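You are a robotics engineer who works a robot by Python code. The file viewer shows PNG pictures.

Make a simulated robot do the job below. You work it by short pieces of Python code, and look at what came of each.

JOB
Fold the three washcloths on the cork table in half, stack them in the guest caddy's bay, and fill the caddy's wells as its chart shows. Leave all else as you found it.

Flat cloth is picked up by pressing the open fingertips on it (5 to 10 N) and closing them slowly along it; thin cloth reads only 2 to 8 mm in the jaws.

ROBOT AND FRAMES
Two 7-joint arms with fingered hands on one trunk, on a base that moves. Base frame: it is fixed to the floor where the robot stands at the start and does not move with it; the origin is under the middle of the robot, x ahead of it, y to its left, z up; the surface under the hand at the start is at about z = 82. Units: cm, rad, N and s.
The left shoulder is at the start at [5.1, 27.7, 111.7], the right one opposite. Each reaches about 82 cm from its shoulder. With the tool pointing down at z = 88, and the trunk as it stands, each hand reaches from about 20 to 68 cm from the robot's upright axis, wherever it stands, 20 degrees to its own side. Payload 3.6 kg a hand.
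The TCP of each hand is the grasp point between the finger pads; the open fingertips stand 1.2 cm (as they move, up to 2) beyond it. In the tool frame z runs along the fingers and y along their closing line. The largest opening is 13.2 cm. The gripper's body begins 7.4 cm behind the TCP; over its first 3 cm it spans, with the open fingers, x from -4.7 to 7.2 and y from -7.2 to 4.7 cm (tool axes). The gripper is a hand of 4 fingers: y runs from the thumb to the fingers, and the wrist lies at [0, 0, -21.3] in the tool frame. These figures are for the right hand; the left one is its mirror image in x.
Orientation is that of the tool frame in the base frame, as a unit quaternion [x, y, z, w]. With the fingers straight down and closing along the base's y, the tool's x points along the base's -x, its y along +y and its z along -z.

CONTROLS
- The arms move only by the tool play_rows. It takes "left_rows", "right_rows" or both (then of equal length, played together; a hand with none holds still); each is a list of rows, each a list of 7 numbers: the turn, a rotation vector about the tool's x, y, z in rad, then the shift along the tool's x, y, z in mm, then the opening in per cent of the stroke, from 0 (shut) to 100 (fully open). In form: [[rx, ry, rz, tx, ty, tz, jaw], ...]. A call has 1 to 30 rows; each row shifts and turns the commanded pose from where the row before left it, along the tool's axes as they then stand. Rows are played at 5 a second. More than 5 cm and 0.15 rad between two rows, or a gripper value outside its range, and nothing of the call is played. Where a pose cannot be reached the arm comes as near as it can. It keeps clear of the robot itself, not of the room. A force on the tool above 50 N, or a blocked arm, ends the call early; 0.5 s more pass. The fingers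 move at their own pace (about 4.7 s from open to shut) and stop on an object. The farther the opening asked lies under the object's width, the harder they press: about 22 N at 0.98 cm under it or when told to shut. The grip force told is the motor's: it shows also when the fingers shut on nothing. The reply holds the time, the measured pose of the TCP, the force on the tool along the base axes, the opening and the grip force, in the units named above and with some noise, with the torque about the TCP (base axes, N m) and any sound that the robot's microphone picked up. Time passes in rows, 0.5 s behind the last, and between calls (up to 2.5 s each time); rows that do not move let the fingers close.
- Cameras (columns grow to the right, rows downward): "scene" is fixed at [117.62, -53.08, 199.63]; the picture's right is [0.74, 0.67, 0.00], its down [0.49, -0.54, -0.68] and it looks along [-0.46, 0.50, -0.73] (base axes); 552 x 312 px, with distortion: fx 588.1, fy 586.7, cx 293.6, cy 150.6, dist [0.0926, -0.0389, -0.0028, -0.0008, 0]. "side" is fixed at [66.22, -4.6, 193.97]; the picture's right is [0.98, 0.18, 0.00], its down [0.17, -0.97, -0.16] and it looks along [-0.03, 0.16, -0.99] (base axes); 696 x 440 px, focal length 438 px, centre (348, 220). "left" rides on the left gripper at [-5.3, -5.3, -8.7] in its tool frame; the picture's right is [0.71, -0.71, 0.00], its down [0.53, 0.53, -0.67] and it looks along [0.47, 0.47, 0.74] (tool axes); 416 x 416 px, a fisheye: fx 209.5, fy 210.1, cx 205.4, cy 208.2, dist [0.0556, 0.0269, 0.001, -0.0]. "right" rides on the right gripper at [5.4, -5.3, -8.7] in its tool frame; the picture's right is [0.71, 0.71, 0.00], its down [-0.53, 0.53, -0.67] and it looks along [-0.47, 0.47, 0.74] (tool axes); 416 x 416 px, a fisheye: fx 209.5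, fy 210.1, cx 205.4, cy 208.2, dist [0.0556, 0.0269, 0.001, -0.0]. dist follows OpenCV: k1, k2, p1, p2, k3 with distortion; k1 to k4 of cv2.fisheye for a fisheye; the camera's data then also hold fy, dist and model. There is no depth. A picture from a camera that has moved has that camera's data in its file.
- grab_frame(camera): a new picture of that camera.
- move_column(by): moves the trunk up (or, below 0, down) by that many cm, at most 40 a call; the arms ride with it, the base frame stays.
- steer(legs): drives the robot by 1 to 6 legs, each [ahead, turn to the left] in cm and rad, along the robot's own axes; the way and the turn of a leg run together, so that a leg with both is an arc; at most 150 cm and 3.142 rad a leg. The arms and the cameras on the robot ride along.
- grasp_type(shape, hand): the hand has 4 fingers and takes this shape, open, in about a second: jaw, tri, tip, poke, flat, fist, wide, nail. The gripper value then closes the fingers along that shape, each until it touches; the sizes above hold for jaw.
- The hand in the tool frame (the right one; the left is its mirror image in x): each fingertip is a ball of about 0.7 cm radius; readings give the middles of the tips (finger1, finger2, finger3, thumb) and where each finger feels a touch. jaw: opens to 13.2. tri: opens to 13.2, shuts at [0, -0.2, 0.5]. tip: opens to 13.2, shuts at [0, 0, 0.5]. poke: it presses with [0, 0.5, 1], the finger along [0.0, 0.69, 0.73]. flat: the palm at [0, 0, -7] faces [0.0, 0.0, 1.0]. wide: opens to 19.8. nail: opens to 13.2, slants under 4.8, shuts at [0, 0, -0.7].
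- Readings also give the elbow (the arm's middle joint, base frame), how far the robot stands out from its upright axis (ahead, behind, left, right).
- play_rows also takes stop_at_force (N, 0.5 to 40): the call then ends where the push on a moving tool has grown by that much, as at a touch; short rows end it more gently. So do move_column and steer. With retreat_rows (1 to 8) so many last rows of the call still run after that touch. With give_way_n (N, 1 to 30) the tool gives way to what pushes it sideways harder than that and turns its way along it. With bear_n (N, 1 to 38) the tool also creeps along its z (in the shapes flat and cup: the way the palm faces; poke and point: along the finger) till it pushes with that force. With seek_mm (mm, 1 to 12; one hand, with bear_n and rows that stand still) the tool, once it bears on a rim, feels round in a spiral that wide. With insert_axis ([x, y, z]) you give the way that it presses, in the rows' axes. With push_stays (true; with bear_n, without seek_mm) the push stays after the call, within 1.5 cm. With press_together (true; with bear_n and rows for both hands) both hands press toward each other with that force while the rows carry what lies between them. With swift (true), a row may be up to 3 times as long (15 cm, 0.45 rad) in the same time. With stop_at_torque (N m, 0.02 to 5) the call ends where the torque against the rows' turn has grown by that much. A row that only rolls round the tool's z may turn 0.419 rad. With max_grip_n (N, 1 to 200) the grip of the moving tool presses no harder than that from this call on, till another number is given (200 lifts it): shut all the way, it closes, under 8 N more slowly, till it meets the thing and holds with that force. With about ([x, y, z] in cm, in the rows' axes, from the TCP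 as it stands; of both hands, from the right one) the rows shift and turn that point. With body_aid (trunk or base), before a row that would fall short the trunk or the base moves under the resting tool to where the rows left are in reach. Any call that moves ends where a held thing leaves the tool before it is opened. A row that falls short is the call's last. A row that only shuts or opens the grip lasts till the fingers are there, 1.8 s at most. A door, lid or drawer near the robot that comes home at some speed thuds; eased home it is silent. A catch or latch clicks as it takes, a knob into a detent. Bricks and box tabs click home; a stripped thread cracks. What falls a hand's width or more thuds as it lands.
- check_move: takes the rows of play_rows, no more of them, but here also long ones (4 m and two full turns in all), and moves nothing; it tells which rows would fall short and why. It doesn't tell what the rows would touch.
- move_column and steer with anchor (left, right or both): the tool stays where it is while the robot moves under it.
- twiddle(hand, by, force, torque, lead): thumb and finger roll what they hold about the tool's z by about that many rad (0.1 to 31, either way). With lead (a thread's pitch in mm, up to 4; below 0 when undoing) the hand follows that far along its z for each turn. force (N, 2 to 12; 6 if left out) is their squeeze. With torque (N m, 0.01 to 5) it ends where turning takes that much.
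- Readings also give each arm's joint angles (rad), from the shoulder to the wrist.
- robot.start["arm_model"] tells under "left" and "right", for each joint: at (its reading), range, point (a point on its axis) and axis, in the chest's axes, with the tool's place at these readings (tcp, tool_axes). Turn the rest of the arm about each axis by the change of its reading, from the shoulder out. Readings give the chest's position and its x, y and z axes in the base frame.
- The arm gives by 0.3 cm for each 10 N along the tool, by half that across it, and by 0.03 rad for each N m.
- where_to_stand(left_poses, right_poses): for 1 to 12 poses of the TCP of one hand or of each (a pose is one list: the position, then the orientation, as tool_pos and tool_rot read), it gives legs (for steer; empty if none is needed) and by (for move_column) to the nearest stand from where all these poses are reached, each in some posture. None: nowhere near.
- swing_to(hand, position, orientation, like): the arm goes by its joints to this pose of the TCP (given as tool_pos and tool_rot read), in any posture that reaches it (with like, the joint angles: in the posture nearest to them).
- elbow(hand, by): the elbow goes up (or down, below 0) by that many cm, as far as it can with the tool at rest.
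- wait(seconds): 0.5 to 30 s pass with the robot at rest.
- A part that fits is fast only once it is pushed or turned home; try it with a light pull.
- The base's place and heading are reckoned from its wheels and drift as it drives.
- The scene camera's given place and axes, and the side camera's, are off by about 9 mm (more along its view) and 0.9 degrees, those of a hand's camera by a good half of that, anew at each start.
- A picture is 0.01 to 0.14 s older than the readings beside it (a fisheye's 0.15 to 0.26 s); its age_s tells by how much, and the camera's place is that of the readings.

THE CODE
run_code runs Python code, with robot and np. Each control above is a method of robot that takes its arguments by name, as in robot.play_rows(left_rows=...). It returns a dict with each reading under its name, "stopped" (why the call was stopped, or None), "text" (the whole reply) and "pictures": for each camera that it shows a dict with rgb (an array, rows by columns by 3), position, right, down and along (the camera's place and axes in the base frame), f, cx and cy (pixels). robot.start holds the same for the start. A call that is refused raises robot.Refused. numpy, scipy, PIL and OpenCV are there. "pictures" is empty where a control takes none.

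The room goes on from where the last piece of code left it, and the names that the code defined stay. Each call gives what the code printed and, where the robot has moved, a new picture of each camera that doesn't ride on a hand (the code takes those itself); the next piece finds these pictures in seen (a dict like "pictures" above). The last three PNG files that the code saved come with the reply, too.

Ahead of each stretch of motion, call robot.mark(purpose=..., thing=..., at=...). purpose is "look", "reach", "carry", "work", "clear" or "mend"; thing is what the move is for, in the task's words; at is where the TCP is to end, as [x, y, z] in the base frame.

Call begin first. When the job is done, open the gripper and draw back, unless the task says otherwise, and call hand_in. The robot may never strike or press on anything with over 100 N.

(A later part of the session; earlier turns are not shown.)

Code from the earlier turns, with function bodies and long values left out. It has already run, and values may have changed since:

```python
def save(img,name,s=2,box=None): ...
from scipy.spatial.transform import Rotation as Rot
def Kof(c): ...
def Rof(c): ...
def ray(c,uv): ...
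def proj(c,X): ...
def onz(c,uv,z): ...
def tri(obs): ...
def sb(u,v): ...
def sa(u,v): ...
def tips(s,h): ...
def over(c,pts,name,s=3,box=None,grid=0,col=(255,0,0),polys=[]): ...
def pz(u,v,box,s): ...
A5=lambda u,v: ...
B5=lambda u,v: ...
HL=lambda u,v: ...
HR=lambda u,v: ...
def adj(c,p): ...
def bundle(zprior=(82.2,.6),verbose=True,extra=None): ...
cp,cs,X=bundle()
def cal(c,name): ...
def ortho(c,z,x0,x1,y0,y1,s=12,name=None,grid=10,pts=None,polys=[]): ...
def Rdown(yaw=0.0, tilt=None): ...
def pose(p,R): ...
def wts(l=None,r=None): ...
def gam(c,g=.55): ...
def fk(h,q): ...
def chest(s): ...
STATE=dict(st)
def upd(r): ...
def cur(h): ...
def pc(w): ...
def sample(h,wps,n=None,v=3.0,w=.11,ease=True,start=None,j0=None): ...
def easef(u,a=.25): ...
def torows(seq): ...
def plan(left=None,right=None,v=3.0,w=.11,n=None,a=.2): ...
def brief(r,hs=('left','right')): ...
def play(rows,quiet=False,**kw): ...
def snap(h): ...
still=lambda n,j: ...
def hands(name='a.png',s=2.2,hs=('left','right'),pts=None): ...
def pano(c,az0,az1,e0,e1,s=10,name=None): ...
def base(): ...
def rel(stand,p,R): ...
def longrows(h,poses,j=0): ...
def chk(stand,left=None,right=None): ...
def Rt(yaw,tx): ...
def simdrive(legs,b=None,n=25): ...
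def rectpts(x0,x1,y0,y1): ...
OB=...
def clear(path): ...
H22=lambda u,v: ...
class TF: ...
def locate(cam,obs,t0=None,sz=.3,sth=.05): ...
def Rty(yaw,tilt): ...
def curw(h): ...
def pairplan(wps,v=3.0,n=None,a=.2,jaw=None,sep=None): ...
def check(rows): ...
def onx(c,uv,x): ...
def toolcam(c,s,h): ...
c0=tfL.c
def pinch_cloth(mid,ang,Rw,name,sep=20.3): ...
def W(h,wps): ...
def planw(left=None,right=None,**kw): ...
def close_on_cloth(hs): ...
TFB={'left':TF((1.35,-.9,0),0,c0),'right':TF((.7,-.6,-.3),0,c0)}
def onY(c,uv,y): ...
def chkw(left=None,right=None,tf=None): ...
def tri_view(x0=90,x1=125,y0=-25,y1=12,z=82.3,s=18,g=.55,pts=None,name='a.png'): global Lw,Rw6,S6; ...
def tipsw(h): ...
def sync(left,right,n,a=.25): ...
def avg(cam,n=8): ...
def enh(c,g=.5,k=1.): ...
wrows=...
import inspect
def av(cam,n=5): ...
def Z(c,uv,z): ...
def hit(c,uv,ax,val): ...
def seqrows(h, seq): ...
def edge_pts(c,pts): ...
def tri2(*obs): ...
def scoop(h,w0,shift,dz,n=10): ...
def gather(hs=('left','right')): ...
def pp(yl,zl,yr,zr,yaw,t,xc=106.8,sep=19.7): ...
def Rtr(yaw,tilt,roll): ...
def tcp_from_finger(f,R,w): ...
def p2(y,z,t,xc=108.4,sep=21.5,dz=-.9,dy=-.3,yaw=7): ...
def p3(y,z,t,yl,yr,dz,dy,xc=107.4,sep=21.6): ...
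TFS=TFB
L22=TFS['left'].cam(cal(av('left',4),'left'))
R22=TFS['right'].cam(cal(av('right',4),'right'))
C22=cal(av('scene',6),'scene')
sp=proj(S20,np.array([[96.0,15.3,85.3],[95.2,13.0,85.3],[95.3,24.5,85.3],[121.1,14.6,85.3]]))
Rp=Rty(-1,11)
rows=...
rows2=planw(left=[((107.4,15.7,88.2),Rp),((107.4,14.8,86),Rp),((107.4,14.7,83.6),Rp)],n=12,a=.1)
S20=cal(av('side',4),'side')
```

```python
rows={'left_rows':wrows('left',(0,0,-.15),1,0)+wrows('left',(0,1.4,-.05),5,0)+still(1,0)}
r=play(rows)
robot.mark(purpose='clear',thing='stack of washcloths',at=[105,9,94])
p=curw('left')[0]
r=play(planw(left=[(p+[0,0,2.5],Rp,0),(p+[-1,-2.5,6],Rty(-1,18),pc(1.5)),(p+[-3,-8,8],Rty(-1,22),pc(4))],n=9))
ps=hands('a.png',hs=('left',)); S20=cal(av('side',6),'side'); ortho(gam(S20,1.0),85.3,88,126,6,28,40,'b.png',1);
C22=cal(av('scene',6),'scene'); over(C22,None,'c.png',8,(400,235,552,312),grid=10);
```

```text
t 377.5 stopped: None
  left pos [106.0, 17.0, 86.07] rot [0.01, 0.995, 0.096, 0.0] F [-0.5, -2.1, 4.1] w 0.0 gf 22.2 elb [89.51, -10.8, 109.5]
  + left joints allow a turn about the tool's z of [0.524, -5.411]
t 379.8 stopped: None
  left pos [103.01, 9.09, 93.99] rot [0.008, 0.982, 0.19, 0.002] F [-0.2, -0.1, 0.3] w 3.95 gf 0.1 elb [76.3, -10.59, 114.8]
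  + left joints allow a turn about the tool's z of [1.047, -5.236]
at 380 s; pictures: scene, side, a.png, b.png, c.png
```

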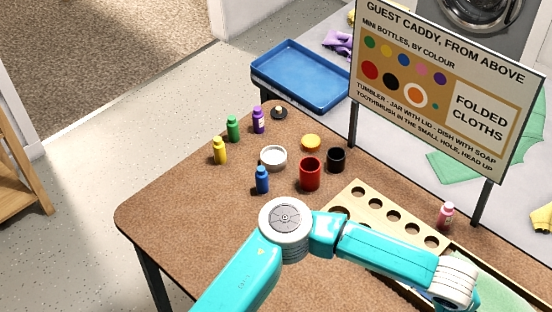

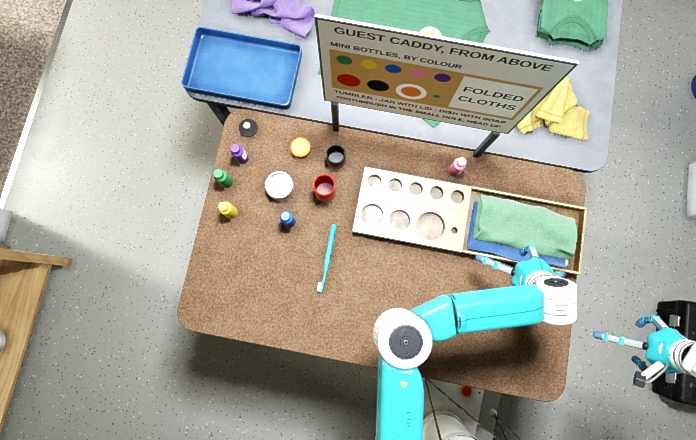

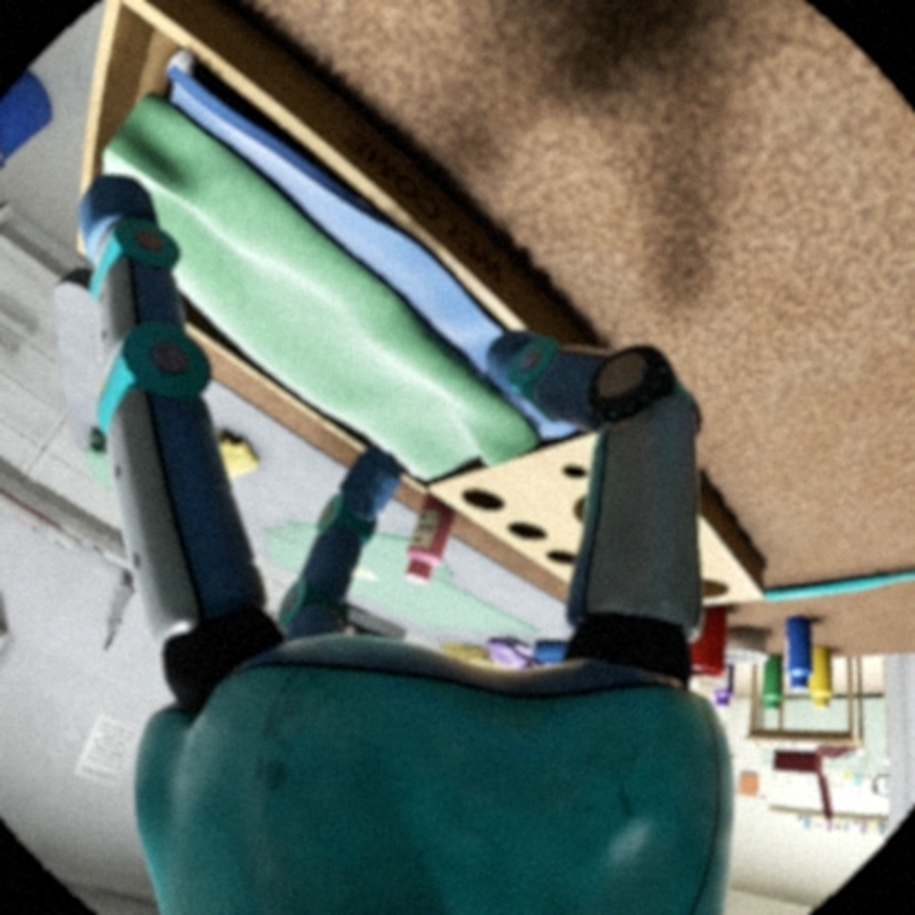

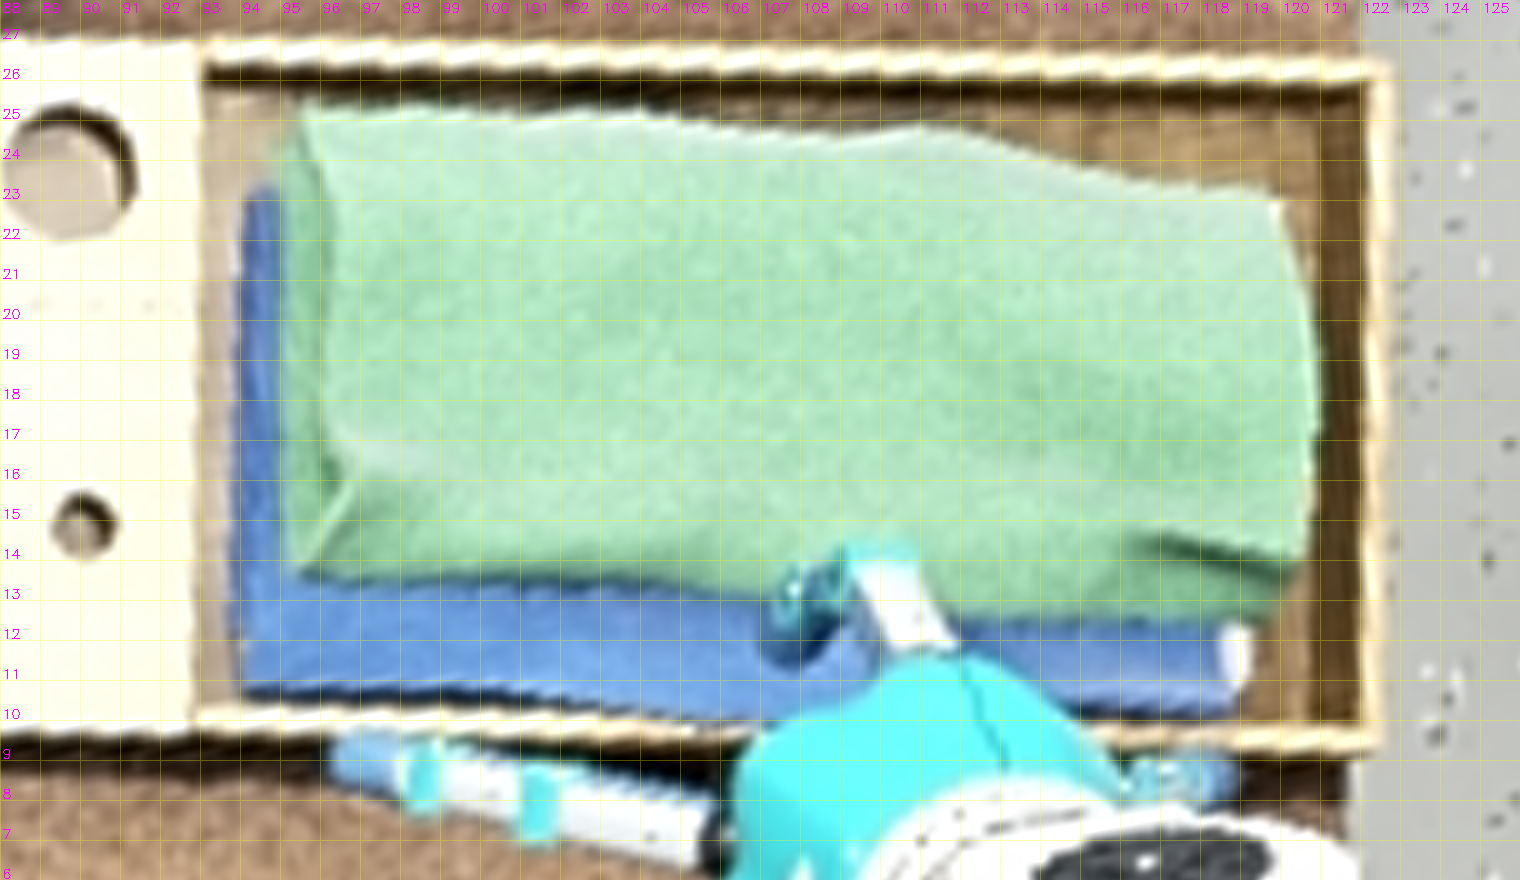

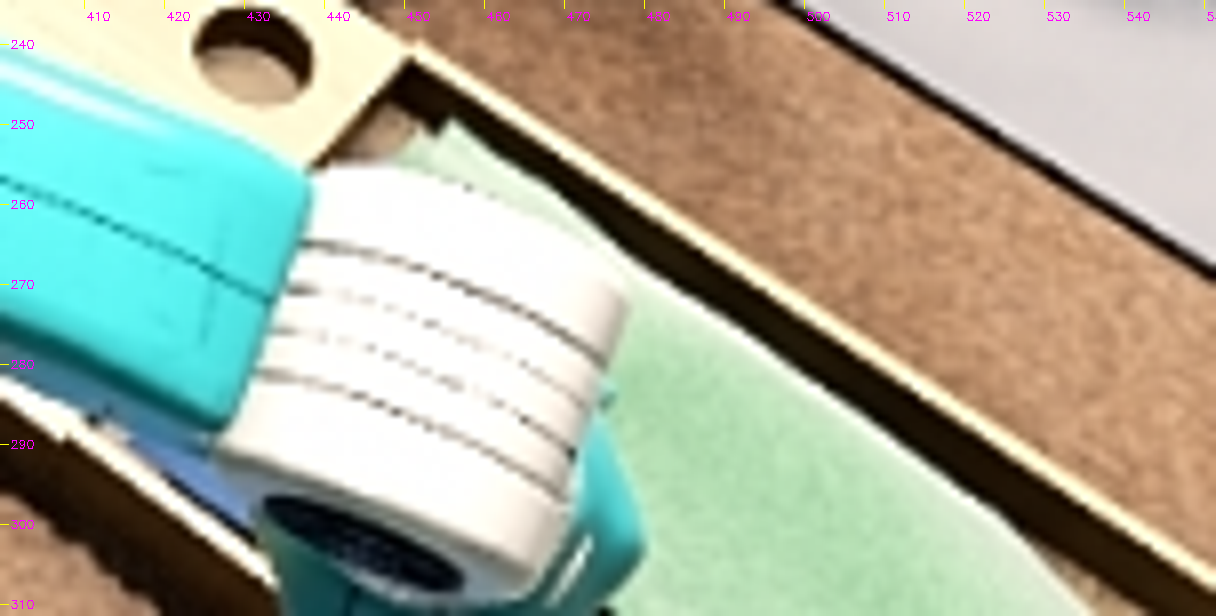

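```python
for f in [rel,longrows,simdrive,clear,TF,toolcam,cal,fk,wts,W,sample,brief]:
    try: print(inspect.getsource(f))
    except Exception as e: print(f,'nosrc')
print(OB); print({k:np.round(v,2).tolist() for k,v in X.items()})
print(cur('left')[0],cur('right')[0],base(),STATE['chest position'],STATE['right_joint angles'],STATE['left_joint angles'],STATE['stands out'])
```

```text
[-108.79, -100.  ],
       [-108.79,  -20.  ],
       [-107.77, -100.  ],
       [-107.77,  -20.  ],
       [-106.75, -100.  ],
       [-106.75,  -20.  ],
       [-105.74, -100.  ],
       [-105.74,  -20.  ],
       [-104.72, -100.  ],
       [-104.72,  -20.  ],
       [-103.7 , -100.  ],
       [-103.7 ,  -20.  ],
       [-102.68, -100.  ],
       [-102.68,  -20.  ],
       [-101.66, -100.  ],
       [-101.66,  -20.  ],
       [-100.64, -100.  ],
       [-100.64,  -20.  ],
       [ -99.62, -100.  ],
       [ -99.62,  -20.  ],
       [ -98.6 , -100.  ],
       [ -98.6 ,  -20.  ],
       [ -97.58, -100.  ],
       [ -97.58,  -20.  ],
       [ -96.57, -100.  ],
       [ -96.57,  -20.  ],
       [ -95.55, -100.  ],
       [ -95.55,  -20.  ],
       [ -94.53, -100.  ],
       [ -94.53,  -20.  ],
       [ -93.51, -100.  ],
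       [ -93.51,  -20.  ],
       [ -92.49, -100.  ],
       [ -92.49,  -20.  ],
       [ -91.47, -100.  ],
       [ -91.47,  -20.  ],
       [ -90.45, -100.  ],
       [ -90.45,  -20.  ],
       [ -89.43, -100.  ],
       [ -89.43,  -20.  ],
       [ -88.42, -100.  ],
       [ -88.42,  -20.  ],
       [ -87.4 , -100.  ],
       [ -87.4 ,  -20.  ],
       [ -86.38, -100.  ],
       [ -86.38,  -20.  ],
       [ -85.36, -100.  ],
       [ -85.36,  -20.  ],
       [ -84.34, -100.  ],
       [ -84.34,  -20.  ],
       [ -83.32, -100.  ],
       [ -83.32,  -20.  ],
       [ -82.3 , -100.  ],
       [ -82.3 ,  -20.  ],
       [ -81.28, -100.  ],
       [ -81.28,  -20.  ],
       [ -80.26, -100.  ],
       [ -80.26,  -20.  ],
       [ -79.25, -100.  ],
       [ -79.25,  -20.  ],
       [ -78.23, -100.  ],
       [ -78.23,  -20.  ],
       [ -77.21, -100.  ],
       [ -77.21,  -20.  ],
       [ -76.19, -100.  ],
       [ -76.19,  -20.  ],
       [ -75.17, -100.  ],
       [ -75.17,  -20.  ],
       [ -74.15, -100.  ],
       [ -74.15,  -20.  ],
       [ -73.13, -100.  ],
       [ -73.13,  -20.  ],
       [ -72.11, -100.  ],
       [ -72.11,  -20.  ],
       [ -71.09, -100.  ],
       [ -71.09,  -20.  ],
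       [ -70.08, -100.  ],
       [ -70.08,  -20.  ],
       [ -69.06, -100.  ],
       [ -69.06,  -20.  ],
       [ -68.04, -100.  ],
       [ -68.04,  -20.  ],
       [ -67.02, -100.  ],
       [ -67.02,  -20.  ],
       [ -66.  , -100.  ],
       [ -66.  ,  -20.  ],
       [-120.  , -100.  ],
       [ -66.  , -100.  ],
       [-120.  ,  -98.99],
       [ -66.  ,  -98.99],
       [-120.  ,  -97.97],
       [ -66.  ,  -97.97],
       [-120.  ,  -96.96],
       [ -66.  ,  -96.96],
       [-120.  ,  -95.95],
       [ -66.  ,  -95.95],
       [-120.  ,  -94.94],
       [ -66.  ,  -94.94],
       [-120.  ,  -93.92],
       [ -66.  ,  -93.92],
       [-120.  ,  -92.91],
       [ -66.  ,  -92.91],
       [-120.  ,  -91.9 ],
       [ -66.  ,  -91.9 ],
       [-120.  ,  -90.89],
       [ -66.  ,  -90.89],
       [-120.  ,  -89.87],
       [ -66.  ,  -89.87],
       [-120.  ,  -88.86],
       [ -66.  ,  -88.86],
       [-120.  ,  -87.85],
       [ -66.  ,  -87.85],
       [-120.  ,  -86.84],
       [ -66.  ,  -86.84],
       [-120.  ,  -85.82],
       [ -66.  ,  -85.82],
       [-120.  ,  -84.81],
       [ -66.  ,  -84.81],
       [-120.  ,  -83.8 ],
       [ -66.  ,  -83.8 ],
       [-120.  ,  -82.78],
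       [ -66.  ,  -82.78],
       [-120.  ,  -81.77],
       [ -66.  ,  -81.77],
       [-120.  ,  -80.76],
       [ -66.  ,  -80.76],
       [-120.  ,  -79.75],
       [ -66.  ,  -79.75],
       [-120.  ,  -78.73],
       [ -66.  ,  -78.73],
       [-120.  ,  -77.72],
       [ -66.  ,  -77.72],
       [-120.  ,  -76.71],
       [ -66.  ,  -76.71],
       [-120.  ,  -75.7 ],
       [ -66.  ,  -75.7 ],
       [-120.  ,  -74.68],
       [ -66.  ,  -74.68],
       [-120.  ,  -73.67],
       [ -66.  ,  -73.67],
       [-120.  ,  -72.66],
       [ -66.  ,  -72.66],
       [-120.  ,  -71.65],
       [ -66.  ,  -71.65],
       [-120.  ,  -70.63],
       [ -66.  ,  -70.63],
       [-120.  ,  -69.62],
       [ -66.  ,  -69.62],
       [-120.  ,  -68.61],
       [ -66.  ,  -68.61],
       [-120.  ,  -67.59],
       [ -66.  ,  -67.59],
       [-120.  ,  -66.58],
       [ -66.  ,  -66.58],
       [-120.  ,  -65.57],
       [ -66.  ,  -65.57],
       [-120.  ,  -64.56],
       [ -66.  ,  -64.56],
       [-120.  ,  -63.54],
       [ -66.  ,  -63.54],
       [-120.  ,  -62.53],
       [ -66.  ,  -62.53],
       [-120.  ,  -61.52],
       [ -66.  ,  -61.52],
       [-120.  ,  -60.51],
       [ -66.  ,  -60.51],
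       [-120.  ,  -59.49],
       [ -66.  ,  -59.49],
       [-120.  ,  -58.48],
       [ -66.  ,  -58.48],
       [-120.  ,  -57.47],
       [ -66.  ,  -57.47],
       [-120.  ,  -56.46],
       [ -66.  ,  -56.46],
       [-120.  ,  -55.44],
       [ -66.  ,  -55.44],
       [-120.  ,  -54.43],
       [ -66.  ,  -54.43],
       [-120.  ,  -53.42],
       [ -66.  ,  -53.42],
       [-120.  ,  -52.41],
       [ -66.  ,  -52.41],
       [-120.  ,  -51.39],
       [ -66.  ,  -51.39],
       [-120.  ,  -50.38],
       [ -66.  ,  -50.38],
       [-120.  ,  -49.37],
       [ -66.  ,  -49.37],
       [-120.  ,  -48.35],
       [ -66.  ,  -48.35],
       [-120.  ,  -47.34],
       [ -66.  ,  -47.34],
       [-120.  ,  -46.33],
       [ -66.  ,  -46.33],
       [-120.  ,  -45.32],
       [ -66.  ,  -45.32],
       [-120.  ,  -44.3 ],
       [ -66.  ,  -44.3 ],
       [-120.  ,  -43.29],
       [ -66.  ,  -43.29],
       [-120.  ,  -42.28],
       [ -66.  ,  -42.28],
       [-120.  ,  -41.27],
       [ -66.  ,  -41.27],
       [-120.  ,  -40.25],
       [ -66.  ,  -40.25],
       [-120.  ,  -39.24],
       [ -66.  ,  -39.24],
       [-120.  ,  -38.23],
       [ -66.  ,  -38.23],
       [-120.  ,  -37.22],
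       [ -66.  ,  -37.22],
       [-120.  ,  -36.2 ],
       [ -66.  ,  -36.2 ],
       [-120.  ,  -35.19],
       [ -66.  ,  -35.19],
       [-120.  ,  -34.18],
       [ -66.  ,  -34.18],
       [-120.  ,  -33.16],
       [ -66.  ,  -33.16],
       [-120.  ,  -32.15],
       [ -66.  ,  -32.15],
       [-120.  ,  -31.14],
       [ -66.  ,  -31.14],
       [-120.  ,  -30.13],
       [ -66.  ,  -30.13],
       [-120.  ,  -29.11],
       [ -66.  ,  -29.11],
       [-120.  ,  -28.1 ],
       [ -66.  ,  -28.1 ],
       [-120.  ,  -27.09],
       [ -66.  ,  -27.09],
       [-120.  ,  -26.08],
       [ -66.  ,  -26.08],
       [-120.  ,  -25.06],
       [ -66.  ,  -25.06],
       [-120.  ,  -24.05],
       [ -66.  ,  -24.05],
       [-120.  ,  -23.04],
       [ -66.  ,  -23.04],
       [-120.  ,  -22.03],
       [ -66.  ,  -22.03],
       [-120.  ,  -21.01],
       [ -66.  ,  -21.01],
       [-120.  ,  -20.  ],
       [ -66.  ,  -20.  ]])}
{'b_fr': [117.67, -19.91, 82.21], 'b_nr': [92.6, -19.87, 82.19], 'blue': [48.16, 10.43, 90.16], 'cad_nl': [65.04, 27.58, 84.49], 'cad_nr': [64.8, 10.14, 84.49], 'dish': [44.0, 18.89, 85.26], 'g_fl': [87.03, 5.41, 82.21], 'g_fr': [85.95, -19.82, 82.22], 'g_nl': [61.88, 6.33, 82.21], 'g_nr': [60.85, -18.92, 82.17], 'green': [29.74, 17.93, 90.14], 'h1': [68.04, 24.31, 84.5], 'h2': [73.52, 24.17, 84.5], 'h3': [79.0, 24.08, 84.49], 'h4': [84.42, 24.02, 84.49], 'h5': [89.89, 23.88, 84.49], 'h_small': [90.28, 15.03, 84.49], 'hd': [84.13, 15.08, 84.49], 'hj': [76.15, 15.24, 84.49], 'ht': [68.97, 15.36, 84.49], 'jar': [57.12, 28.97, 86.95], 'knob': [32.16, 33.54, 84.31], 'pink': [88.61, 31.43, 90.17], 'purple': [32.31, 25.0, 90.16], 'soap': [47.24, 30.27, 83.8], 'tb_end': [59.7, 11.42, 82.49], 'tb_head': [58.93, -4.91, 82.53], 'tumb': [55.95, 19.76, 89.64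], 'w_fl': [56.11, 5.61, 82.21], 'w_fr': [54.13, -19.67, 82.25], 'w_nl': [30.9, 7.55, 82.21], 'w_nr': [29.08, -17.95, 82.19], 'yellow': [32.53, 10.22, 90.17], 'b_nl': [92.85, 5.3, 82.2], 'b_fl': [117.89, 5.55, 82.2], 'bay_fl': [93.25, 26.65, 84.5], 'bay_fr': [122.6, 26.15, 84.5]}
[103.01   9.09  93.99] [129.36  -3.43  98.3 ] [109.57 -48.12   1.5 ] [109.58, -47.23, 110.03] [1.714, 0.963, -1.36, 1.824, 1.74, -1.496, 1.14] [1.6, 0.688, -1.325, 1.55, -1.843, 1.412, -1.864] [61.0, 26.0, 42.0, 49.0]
at 380 s; pictures: none, as the robot has not moved
```

```python
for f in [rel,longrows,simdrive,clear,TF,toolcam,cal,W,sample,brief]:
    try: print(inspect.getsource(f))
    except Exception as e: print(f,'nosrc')
print({k:(v.min(0).round(0).tolist(),v.max(0).round(0).tolist()) for k,v in OB.items()})
print(c0,TFB['right'].t,TFB['right'].th,TFB['right'].c)
```

```text
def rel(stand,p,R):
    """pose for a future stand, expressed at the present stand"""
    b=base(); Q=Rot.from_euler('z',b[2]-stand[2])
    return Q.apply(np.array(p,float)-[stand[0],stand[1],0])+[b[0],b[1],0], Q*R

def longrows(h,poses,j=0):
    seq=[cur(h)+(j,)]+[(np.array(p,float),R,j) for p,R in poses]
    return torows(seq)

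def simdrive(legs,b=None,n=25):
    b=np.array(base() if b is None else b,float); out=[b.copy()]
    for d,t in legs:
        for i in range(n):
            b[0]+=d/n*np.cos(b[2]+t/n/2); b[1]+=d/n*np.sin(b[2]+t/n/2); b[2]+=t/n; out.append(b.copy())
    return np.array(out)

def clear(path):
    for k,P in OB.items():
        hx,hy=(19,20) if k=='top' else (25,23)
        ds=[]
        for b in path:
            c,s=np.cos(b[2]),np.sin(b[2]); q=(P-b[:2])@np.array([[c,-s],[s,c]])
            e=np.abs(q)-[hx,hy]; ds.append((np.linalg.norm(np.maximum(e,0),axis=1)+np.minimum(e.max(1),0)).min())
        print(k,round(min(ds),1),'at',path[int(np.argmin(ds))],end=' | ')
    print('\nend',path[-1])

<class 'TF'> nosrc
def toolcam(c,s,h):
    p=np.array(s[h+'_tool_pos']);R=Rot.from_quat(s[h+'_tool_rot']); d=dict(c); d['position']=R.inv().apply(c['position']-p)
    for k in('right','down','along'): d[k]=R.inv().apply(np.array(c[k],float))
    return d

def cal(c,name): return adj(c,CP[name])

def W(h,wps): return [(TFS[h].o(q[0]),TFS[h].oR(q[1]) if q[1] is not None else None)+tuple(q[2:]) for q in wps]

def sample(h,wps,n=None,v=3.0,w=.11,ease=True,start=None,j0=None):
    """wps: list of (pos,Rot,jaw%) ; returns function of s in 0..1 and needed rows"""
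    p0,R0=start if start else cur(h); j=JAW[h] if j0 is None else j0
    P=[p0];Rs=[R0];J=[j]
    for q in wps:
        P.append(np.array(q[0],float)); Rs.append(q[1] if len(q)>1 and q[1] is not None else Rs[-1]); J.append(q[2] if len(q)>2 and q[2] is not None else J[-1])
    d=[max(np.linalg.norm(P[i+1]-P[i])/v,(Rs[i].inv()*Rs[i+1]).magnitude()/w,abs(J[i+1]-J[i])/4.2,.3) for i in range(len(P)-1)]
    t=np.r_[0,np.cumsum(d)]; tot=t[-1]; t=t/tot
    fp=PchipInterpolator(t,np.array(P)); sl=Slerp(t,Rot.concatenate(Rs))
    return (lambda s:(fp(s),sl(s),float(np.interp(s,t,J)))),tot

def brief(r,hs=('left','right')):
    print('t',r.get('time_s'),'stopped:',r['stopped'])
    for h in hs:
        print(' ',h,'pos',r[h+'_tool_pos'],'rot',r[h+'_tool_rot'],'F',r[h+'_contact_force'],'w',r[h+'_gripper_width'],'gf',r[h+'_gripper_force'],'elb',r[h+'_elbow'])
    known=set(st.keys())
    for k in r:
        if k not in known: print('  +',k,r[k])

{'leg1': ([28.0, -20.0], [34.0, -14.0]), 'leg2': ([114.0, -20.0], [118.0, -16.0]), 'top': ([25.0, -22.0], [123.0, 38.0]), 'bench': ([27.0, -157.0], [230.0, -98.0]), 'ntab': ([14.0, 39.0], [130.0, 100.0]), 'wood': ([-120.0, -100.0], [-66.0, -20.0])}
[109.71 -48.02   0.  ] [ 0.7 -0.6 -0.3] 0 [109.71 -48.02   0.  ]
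at 380 s; pictures: none, as the robot has not moved
```

```python
R45=Rdown(np.radians(45))
def tiltR(R,deg,az):  # lean the wrist towards azimuth az (deg)
    a=np.radians(az); ax=np.array([-np.sin(a),np.cos(a),0]); return Rot.from_rotvec(ax*np.radians(deg))*R
print(tiltR(R45,12,-90).apply([0,0,-21.3]))
for stand in[(62,-45,np.radians(165)),(64,-46.5,np.radians(178)),(57,-44,np.radians(155))]:
    b=np.array(stand); sh=b[:2]+5.1*np.array([np.cos(b[2]),np.sin(b[2])])+27.7*np.array([np.sin(b[2]),-np.cos(b[2])]); print(np.round(stand,2),'shoulder',sh.round(1))
    chk(stand,right=[((55,5,99),R45),((75,15,99),R45),((88.6,31.4,88),tiltR(Rdown(np.radians(90)),12,-100)),((89.9,23.9,99),R45),((89.9,23.9,88),R45),((60,20,99),R45),((32.2,33.5,90),R45),((32.2,33.5,84.3),R45),((29.7,17.9,88),R45),((59.3,1,90),R45),((59.3,1,83.4),R45)])
```

```text
[ 0.   -4.43 20.83]
[ 62.   -45.     2.88] shoulder [ 64.2 -16.9]
   ['right hand would fall short: row 2, 3, 4, 5, 6, 10, 11 (row 2: joint 2 at its end (1 is at the shoulder); short by 17.8 cm and 0.0 rad; the last pose is in reach with the trunk moved by 5.0 cm; with body_aid the robot looks for a place from which the rows are in reach)']
[ 64.   -46.5    3.11] shoulder [ 59.9 -18.6]
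   ['right hand would fall short: row 1, 2, 3, 4, 5, 6, 7, 10, 11 (row 1: joint 2, 4 at its end (1 is at the shoulder); short by 18.1 cm and 0.297 rad; the last pose is in reach with the trunk moved by 5.0 cm; with body_aid the robot looks for a place from which the rows are in reach)']
[ 57.   -44.     2.71] shoulder [ 64.1 -16.7]
   ['right hand would fall short: row 2, 3, 4, 5, 6, 10, 11 (row 2: joint 2 at its end (1 is at the shoulder); short by 12.5 cm and 0.0 rad; the last pose is in reach with the trunk moved by 5.0 cm; with body_aid the robot looks for a place from which the rows are in reach)']
at 380 s; pictures: scene, side
```

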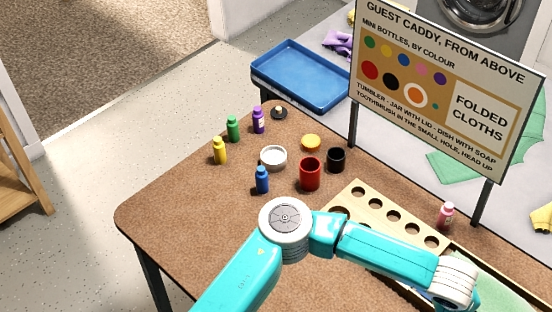

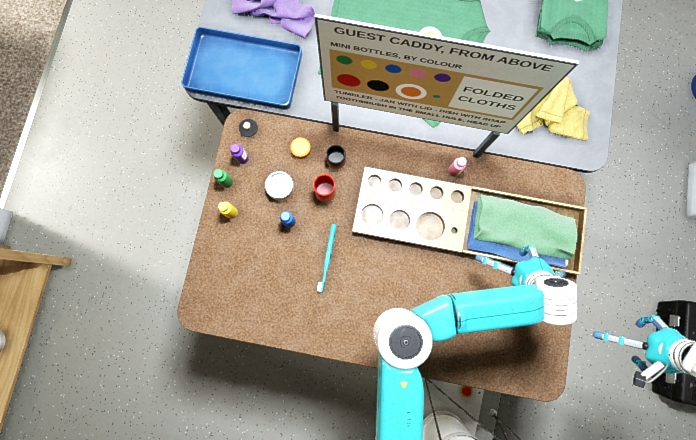

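```python
import inspect
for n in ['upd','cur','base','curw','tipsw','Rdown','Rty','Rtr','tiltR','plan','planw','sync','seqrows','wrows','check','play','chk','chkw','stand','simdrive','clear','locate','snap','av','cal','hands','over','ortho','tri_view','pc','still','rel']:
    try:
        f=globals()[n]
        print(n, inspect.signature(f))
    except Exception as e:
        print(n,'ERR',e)
print(STATE.keys())
print(base())
print(X)
s=av('side',3); sc=av('scene',3)
from PIL import Image
Image.fromarray(s['rgb']).resize((1392,880),Image.LANCZOS).save('a.png')
Image.fromarray(sc['rgb']).resize((1380,780),Image.LANCZOS).save('b.png')
```

```text
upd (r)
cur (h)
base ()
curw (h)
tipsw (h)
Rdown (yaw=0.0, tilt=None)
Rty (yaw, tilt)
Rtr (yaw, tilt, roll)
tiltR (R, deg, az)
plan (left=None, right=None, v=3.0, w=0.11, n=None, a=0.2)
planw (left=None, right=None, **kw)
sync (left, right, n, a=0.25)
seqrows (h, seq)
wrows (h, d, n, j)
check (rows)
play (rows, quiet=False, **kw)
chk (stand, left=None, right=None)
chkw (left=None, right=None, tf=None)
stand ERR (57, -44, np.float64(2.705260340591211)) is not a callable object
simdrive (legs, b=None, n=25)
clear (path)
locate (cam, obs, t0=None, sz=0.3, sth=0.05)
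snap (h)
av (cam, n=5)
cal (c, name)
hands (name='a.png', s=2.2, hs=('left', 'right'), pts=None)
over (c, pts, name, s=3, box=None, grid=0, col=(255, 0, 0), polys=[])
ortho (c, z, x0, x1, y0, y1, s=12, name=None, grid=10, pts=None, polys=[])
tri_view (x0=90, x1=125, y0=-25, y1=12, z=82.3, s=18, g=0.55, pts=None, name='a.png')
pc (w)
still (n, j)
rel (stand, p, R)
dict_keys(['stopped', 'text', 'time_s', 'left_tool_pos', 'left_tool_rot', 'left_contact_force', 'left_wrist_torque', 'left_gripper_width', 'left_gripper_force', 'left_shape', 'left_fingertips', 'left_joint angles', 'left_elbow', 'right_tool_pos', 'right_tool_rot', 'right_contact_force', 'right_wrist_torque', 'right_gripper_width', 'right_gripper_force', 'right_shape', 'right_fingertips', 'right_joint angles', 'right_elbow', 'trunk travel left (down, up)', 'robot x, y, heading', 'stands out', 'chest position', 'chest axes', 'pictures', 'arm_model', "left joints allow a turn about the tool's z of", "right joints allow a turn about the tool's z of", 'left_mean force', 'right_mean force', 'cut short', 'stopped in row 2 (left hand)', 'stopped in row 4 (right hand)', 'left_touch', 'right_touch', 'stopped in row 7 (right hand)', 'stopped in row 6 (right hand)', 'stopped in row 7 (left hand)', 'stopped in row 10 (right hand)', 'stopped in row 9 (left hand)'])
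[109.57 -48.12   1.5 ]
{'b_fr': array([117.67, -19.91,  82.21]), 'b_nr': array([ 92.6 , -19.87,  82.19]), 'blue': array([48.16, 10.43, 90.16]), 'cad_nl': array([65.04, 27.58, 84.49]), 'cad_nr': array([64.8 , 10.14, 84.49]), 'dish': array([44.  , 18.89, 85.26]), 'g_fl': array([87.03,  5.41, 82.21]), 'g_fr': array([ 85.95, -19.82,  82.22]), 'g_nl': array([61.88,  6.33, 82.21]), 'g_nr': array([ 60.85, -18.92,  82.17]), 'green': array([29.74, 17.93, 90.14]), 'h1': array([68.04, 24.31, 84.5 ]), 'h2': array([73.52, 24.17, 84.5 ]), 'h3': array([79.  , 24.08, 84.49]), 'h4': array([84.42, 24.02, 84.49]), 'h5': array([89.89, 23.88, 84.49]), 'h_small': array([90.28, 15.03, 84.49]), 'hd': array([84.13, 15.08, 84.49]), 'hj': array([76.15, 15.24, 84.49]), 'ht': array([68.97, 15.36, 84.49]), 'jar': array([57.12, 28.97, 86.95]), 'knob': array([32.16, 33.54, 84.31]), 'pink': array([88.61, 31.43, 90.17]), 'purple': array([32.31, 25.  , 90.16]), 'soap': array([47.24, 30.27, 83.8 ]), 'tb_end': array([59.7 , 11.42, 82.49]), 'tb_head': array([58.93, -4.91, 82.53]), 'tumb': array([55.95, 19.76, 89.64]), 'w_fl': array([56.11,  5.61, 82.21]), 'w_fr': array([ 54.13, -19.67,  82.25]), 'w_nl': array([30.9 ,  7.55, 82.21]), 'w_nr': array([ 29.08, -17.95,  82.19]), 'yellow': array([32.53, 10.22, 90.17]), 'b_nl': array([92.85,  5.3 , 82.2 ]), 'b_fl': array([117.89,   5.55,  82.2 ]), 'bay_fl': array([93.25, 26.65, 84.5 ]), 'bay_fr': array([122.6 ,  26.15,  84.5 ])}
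at 380 s; pictures: a.png, b.png
```

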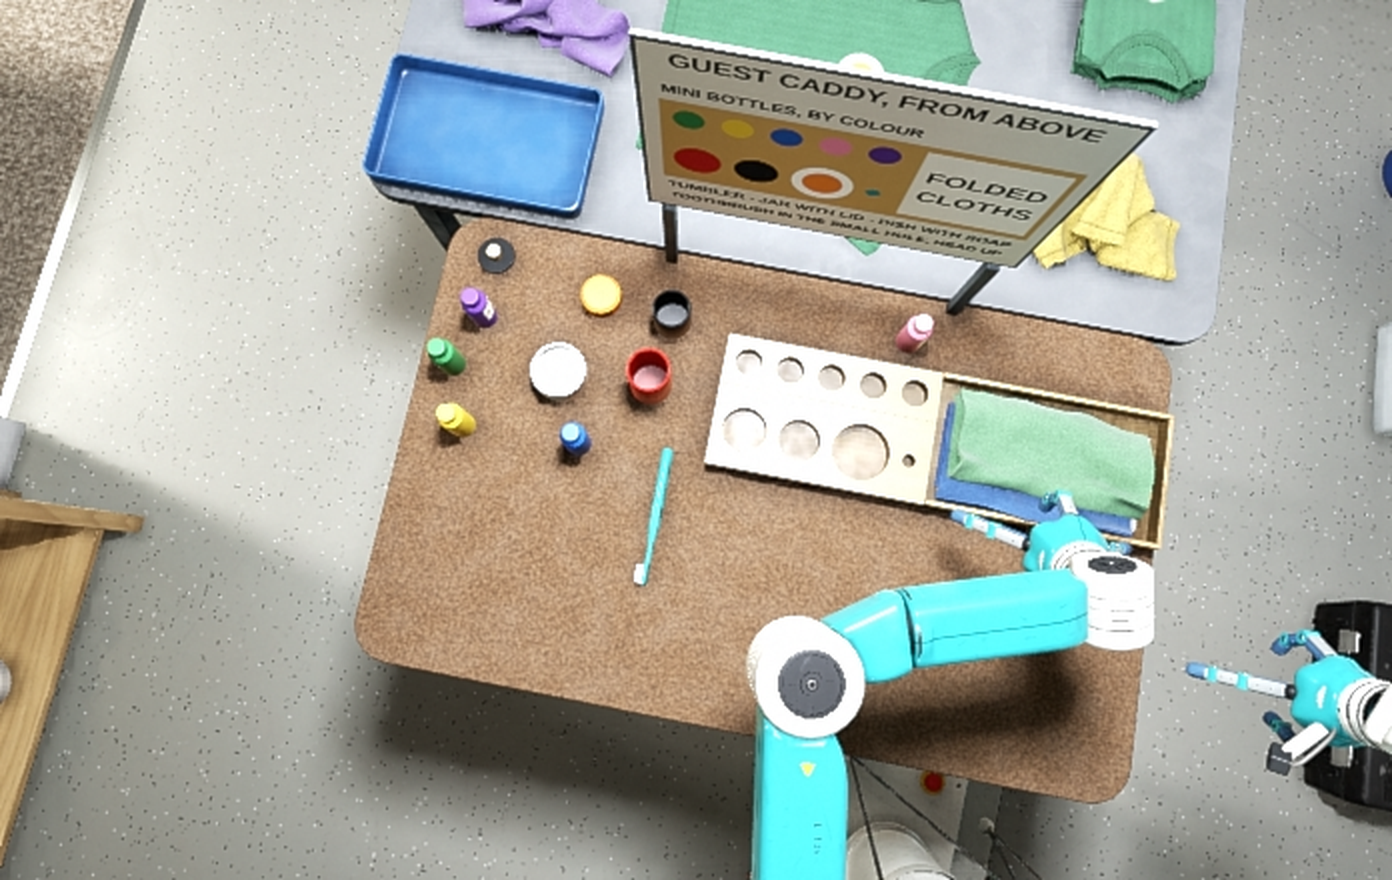

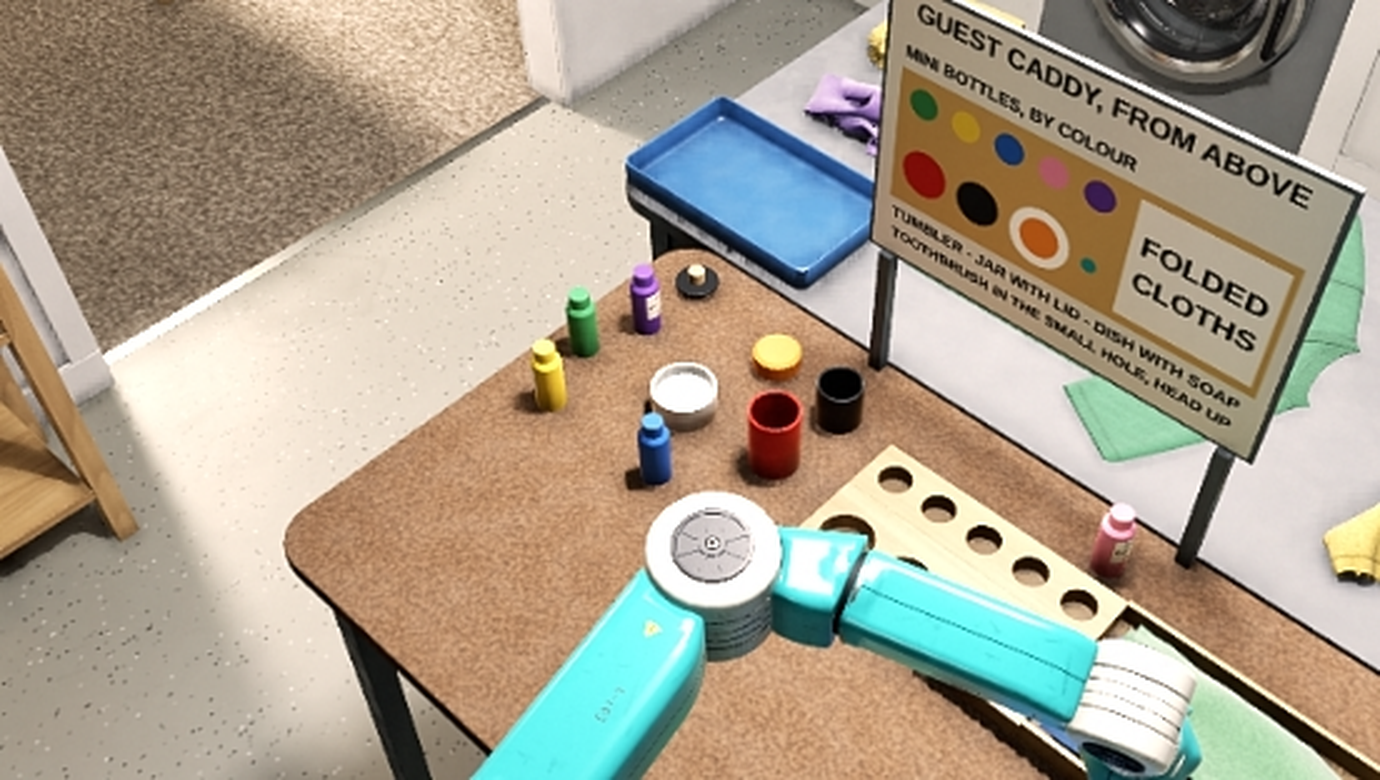

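```python
import json
am=robot.start['arm_model']
print(json.dumps(am,default=lambda o:np.round(o,3).tolist())[:3500])
for k in ['left_joint angles','right_joint angles','trunk travel left (down, up)','stands out','chest position','chest axes','robot x, y, heading','left_elbow','right_elbow','left_tool_pos','left_tool_rot','right_tool_pos','right_tool_rot']:
    print(k,STATE[k])
import dis
print(TFS['left'].__dict__,TFS['right'].__dict__)
```

```text
{"left": {"at": [1.48545, 1.49191, -1.13516, 1.76697, -1.30551, 1.71618, -0.92485], "range": [[-1.15192, 2.96706], [-0.40143, 2.56563], [-2.56563, 2.56563], [0.03491, 2.51327], [-2.86234, 2.86234], [-2.00713, 2.00713], [-3.00197, 3.00197]], "point": [[1.89, 21.45, 0.15], [3.9, 27.71, 1.91], [7.34, 36.11, 4.2], [17.94, 54.46, 10.23], [26.74, 51.35, 12.75], [42.14, 39.79, 16.32], [42.4, 39.79, 10.83]], "axis": [[0.0003, -0.9553, -0.2956], [0.0843, -0.2945, 0.9519], [-0.3683, -0.8969, -0.2448], [0.3142, 0.1277, -0.9407], [-0.7864, 0.5902, -0.1825], [0.5956, 0.8027, 0.0292], [-0.0481, -0.0007, 0.9988]], "slides": [false, false, false, false, false, false, false], "tcp": [43.16, 39.8, -4.94], "tool_axes": [[-0.9988, -0.007, -0.0481], [-0.007, 1.0, 0.0004], [0.0481, 0.0007, -0.9988]]}, "right": {"at": [1.91026, 0.53861, -1.15401, 1.71548, 1.93435, -1.68756, 0.06318], "range": [[-1.15192, 2.96706], [-0.40143, 2.56563], [-2.56563, 2.56563], [0.03491, 2.51327], [-2.86234, 2.86234], [-2.00713, 2.00713], [-3.00197, 3.00197]], "point": [[1.89, -21.46, 0.15], [3.79, -27.47, 2.71], [12.36, -28.69, 6.26], [32.56, -28.67, 15.05], [34.65, -19.5, 17.27], [33.4, -0.08, 19.52], [33.68, -0.07, 14.02]], "axis": [[-0.0003, -0.9554, 0.2955], [0.3338, -0.2786, -0.9005], [0.9159, -0.1301, 0.3797], [-0.3955, -0.1304, 0.9092], [-0.0639, 0.9914, 0.1144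], [0.997, 0.0584, 0.0509], [0.0509, 0.0011, -0.9987]], "slides": [false, false, false, false, false, false, false], "tcp": [34.48, -0.06, -1.75], "tool_axes": [[-0.9987, 0.0048, -0.0509], [0.0047, 1.0, 0.0013], [0.0509, 0.0011, -0.9987]]}}
left_joint angles [1.6, 0.688, -1.325, 1.55, -1.843, 1.412, -1.864]
right_joint angles [1.714, 0.963, -1.36, 1.824, 1.74, -1.496, 1.14]
trunk travel left (down, up) [-37.8, 29.8]
stands out [61.0, 26.0, 42.0, 49.0]
chest position [109.58, -47.23, 110.03]
chest axes [[0.0746, 0.996, -0.0492], [-0.9972, 0.0747, 0.0], [0.0037, 0.049, 0.9988]]
robot x, y, heading [109.57, -48.12, 1.498]
left_elbow [76.3, -10.59, 114.8]
right_elbow [154.18, -20.09, 120.1]
left_tool_pos [103.01, 9.09, 93.99]
left_tool_rot [0.008, 0.982, 0.19, 0.002]
right_tool_pos [129.36, -3.43, 98.3]
right_tool_rot [0.0, 0.999, 0.045, 0.001]
{'t': array([ 1.35, -0.9 ,  0.  ]), 'th': 0, 'c': array([109.71, -48.02,   0.  ])} {'t': array([ 0.7, -0.6, -0.3]), 'th': 0, 'c': array([109.71, -48.02,   0.  ])}
at 380 s; pictures: none, as the robot has not moved
```

```python
from scipy.spatial.transform import Rotation as Rot
from scipy.optimize import least_squares
AM={h:{k:np.array(v,float) for k,v in am[h].items()} for h in('left','right')}
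def rodr(a,t):
    K=np.array([[0,-a[2],a[1]],[a[2],0,-a[0]],[-a[1],a[0],0]]); return np.eye(3)+np.sin(t)*K+(1-np.cos(t))*K@K
def fk(h,q):
    m=AM[h]; R=np.eye(3); t=np.zeros(3); pts=[];ax=[]
    for i in range(7):
        a=m['axis'][i]/np.linalg.norm(m['axis'][i]); p=m['point'][i]
        pts.append(R@p+t); ax.append(R@a)
        Q=rodr(a,q[i]-m['at'][i]); t=t+R@(p-Q@p); R=R@Q
    return R@m['tcp']+t, R@m['tool_axes'].T, np.array(pts), np.array(ax)
def chest(st,dz=0):
    Rz=Rot.from_euler('z',st[2]).as_matrix(); Rc=Rz@Rot.from_euler('y',0.0492).as_matrix()
    return np.array([st[0],st[1],110.03+dz])+Rz@[0.9,0.05,0],Rc
for h in('left','right'):
    p,R,pts,ax=fk(h,STATE[h+'_joint angles']); c,Rc=chest(base())
    print(h,Rc@p+c,STATE[h+'_tool_pos'],Rot.from_matrix(Rc@R).as_quat(),(Rc@pts.T).T+c)
def ik(h,p,R,st,q0,dz=0,it=60,qn=None):
    c,Rc=chest(st,dz); pt=Rc.T@(np.array(p,float)-c); Rt=Rc.T@R.as_matrix()
    lo,hi=AM[h]['range'].T; q=np.array(q0,float); qn=q.copy() if qn is None else np.array(qn)
    for k in range(it):
        x,Rx,pts,ax=fk(h,q)
        e=np.r_[(pt-x),30*Rot.from_matrix(Rt@Rx.T).as_rotvec()]
        J=np.vstack([np.cross(ax,x-pts).T,30*ax.T])
        if np.linalg.norm(e)<.02: break
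        n=np.linalg.norm(e); e=e*min(1,8/n)
        dq=J.T@np.linalg.solve(J@J.T+2*np.eye(6),e)
        q=np.clip(q+dq,lo+.05,hi-.05)
    x,Rx,pts,ax=fk(h,q)
    err=np.linalg.norm(np.r_[(pt-x),30*Rot.from_matrix(Rt@Rx.T).as_rotvec()])
    return q,err,(Rc@pts.T).T+c
q=np.array(STATE['right_joint angles']); q[3]=0.04
p,R,pts,ax=fk('right',q); print('max sh-wrist',np.linalg.norm(pts[5]-pts[1]),np.linalg.norm(pts[3]-pts[1]),np.linalg.norm(pts[5]-pts[3]))
for v in (0.04,.2,.4,.6,.8,1.):
    q[3]=v;p,R,pts,ax=fk('right',q); print(v,np.linalg.norm(pts[5]-pts[1]))
print(R45.as_quat(), R45.as_matrix())
print({k:(v.shape,v.min(0),v.max(0)) for k,v in OB.items()})
```

```text
left [102.84   9.02  94.17] [103.01, 9.09, 93.99] [0.01 0.98 0.19 0.  ] [[ 88.33 -43.77 110.09]
 [ 82.31 -41.21 111.97]
 [ 79.63 -32.28 112.83]
 [ 76.21 -10.6  114.74]
 [ 84.08  -4.98 114.67]
 [102.69   1.07 113.91]
 [102.73   3.12 108.81]]
right [129.23  -3.46  98.49] [129.36, -3.43, 98.3] [-0.    1.    0.05  0.  ] [[131.13 -46.89 110.09]
 [137.39 -45.24 112.18]
 [143.1  -38.22 114.53]
 [154.18 -20.   120.09]
 [146.97 -13.57 120.45]
 [129.19  -5.38 119.7 ]
 [129.2   -4.88 114.21]]
max sh-wrist 60.098134070883965 31.32780746992318 28.94936035603292
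0.04 60.098134070883965
0.2 60.2769233904742
0.4 59.95915352965588
0.6 59.043246834966155
0.8 57.53840020697151
1.0 55.45973076132924
[-0.38  0.92  0.    0.  ] [[-0.71 -0.71  0.  ]
 [-0.71  0.71  0.  ]
 [-0.    0.   -1.  ]]
{'leg1': ((24, 2), array([ 28., -20.]), array([ 34., -14.])), 'leg2': ((16, 2), array([114., -20.]), array([118., -16.])), 'top': ((316, 2), array([ 25., -22.]), array([123.,  38.])), 'bench': ((524, 2), array([  27., -157.]), array([230., -98.])), 'ntab': ((354, 2), array([14., 39.]), array([130., 100.])), 'wood': ((268, 2), array([-120., -100.]), array([-66., -20.]))}
at 380 s; pictures: none, as the robot has not moved
```

```python
P=robot.start['pictures']
print(P.keys())
ims=[]
a=Image.fromarray(P['side']['rgb']).crop((0,140,350,440)).resize((1050,900),Image.LANCZOS); a.save('a.png')
Image.fromarray(gam(s['rgb'],.7) if 'gam' in globals() else s['rgb']).crop((340,300,600,440)).resize((1300,700),Image.LANCZOS).save('b.png')
hands('c.png')
```

```text
dict_keys(['scene', 'right', 'left', 'side'])
Traceback (most recent call last):
  File "code142", line 5, in <module>
    Image.fromarray(gam(s['rgb'],.7) if 'gam' in globals() else s['rgb']).crop((340,300,600,440)).resize((1300,700),Image.LANCZOS).save('b.png')
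                    ~~~^^^^^^^^^^^^^
  File "code8", line 4, in gam
    d=dict(c); d['rgb']=(255*(c['rgb']/255.)**g).astype(np.uint8); return d
ValueError: dictionary update sequence element #0 has length 696; 2 is required
at 380 s; pictures: a.png
```

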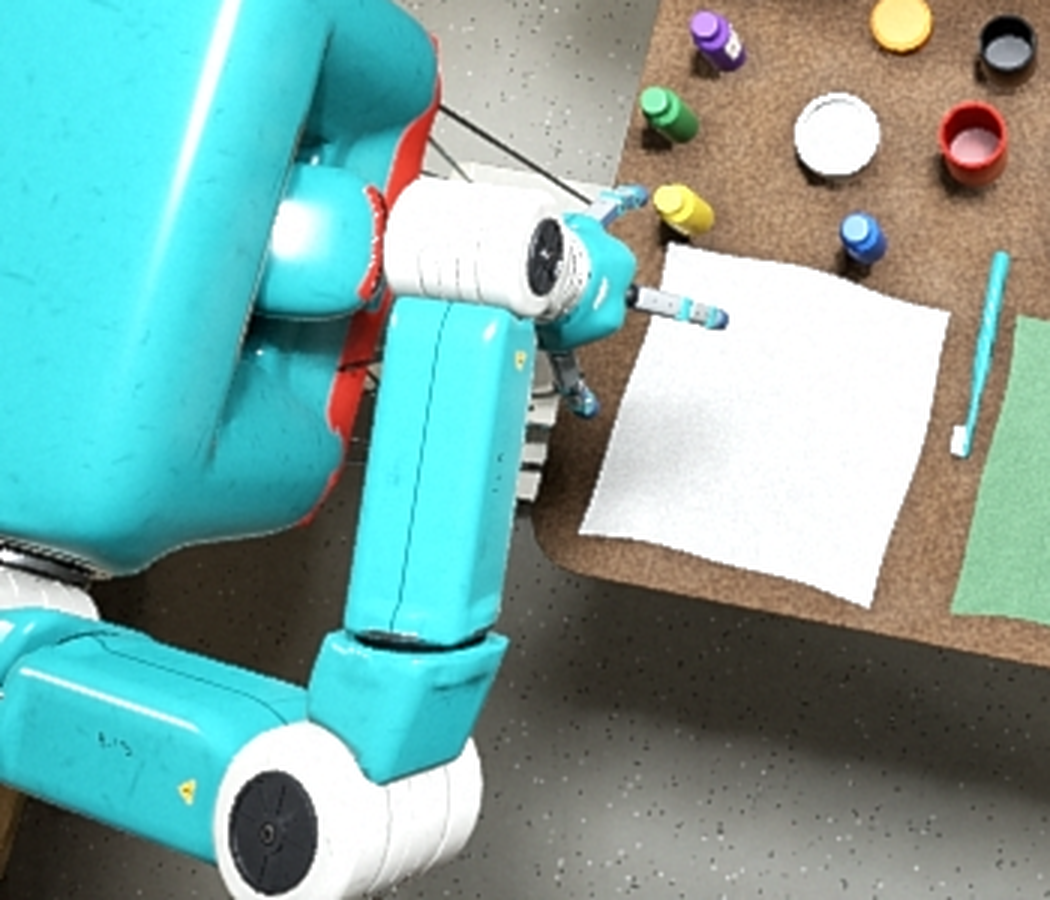

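```python
Image.fromarray(gam(s,.7)['rgb']).crop((340,300,600,440)).resize((1300,700),Image.LANCZOS).save('b.png')
hands('c.png')
Image.fromarray(P['scene']['rgb']).resize((1380,780),Image.LANCZOS).save('a.png')
```

```text
at 380 s; pictures: b.png, c.png, a.png
```

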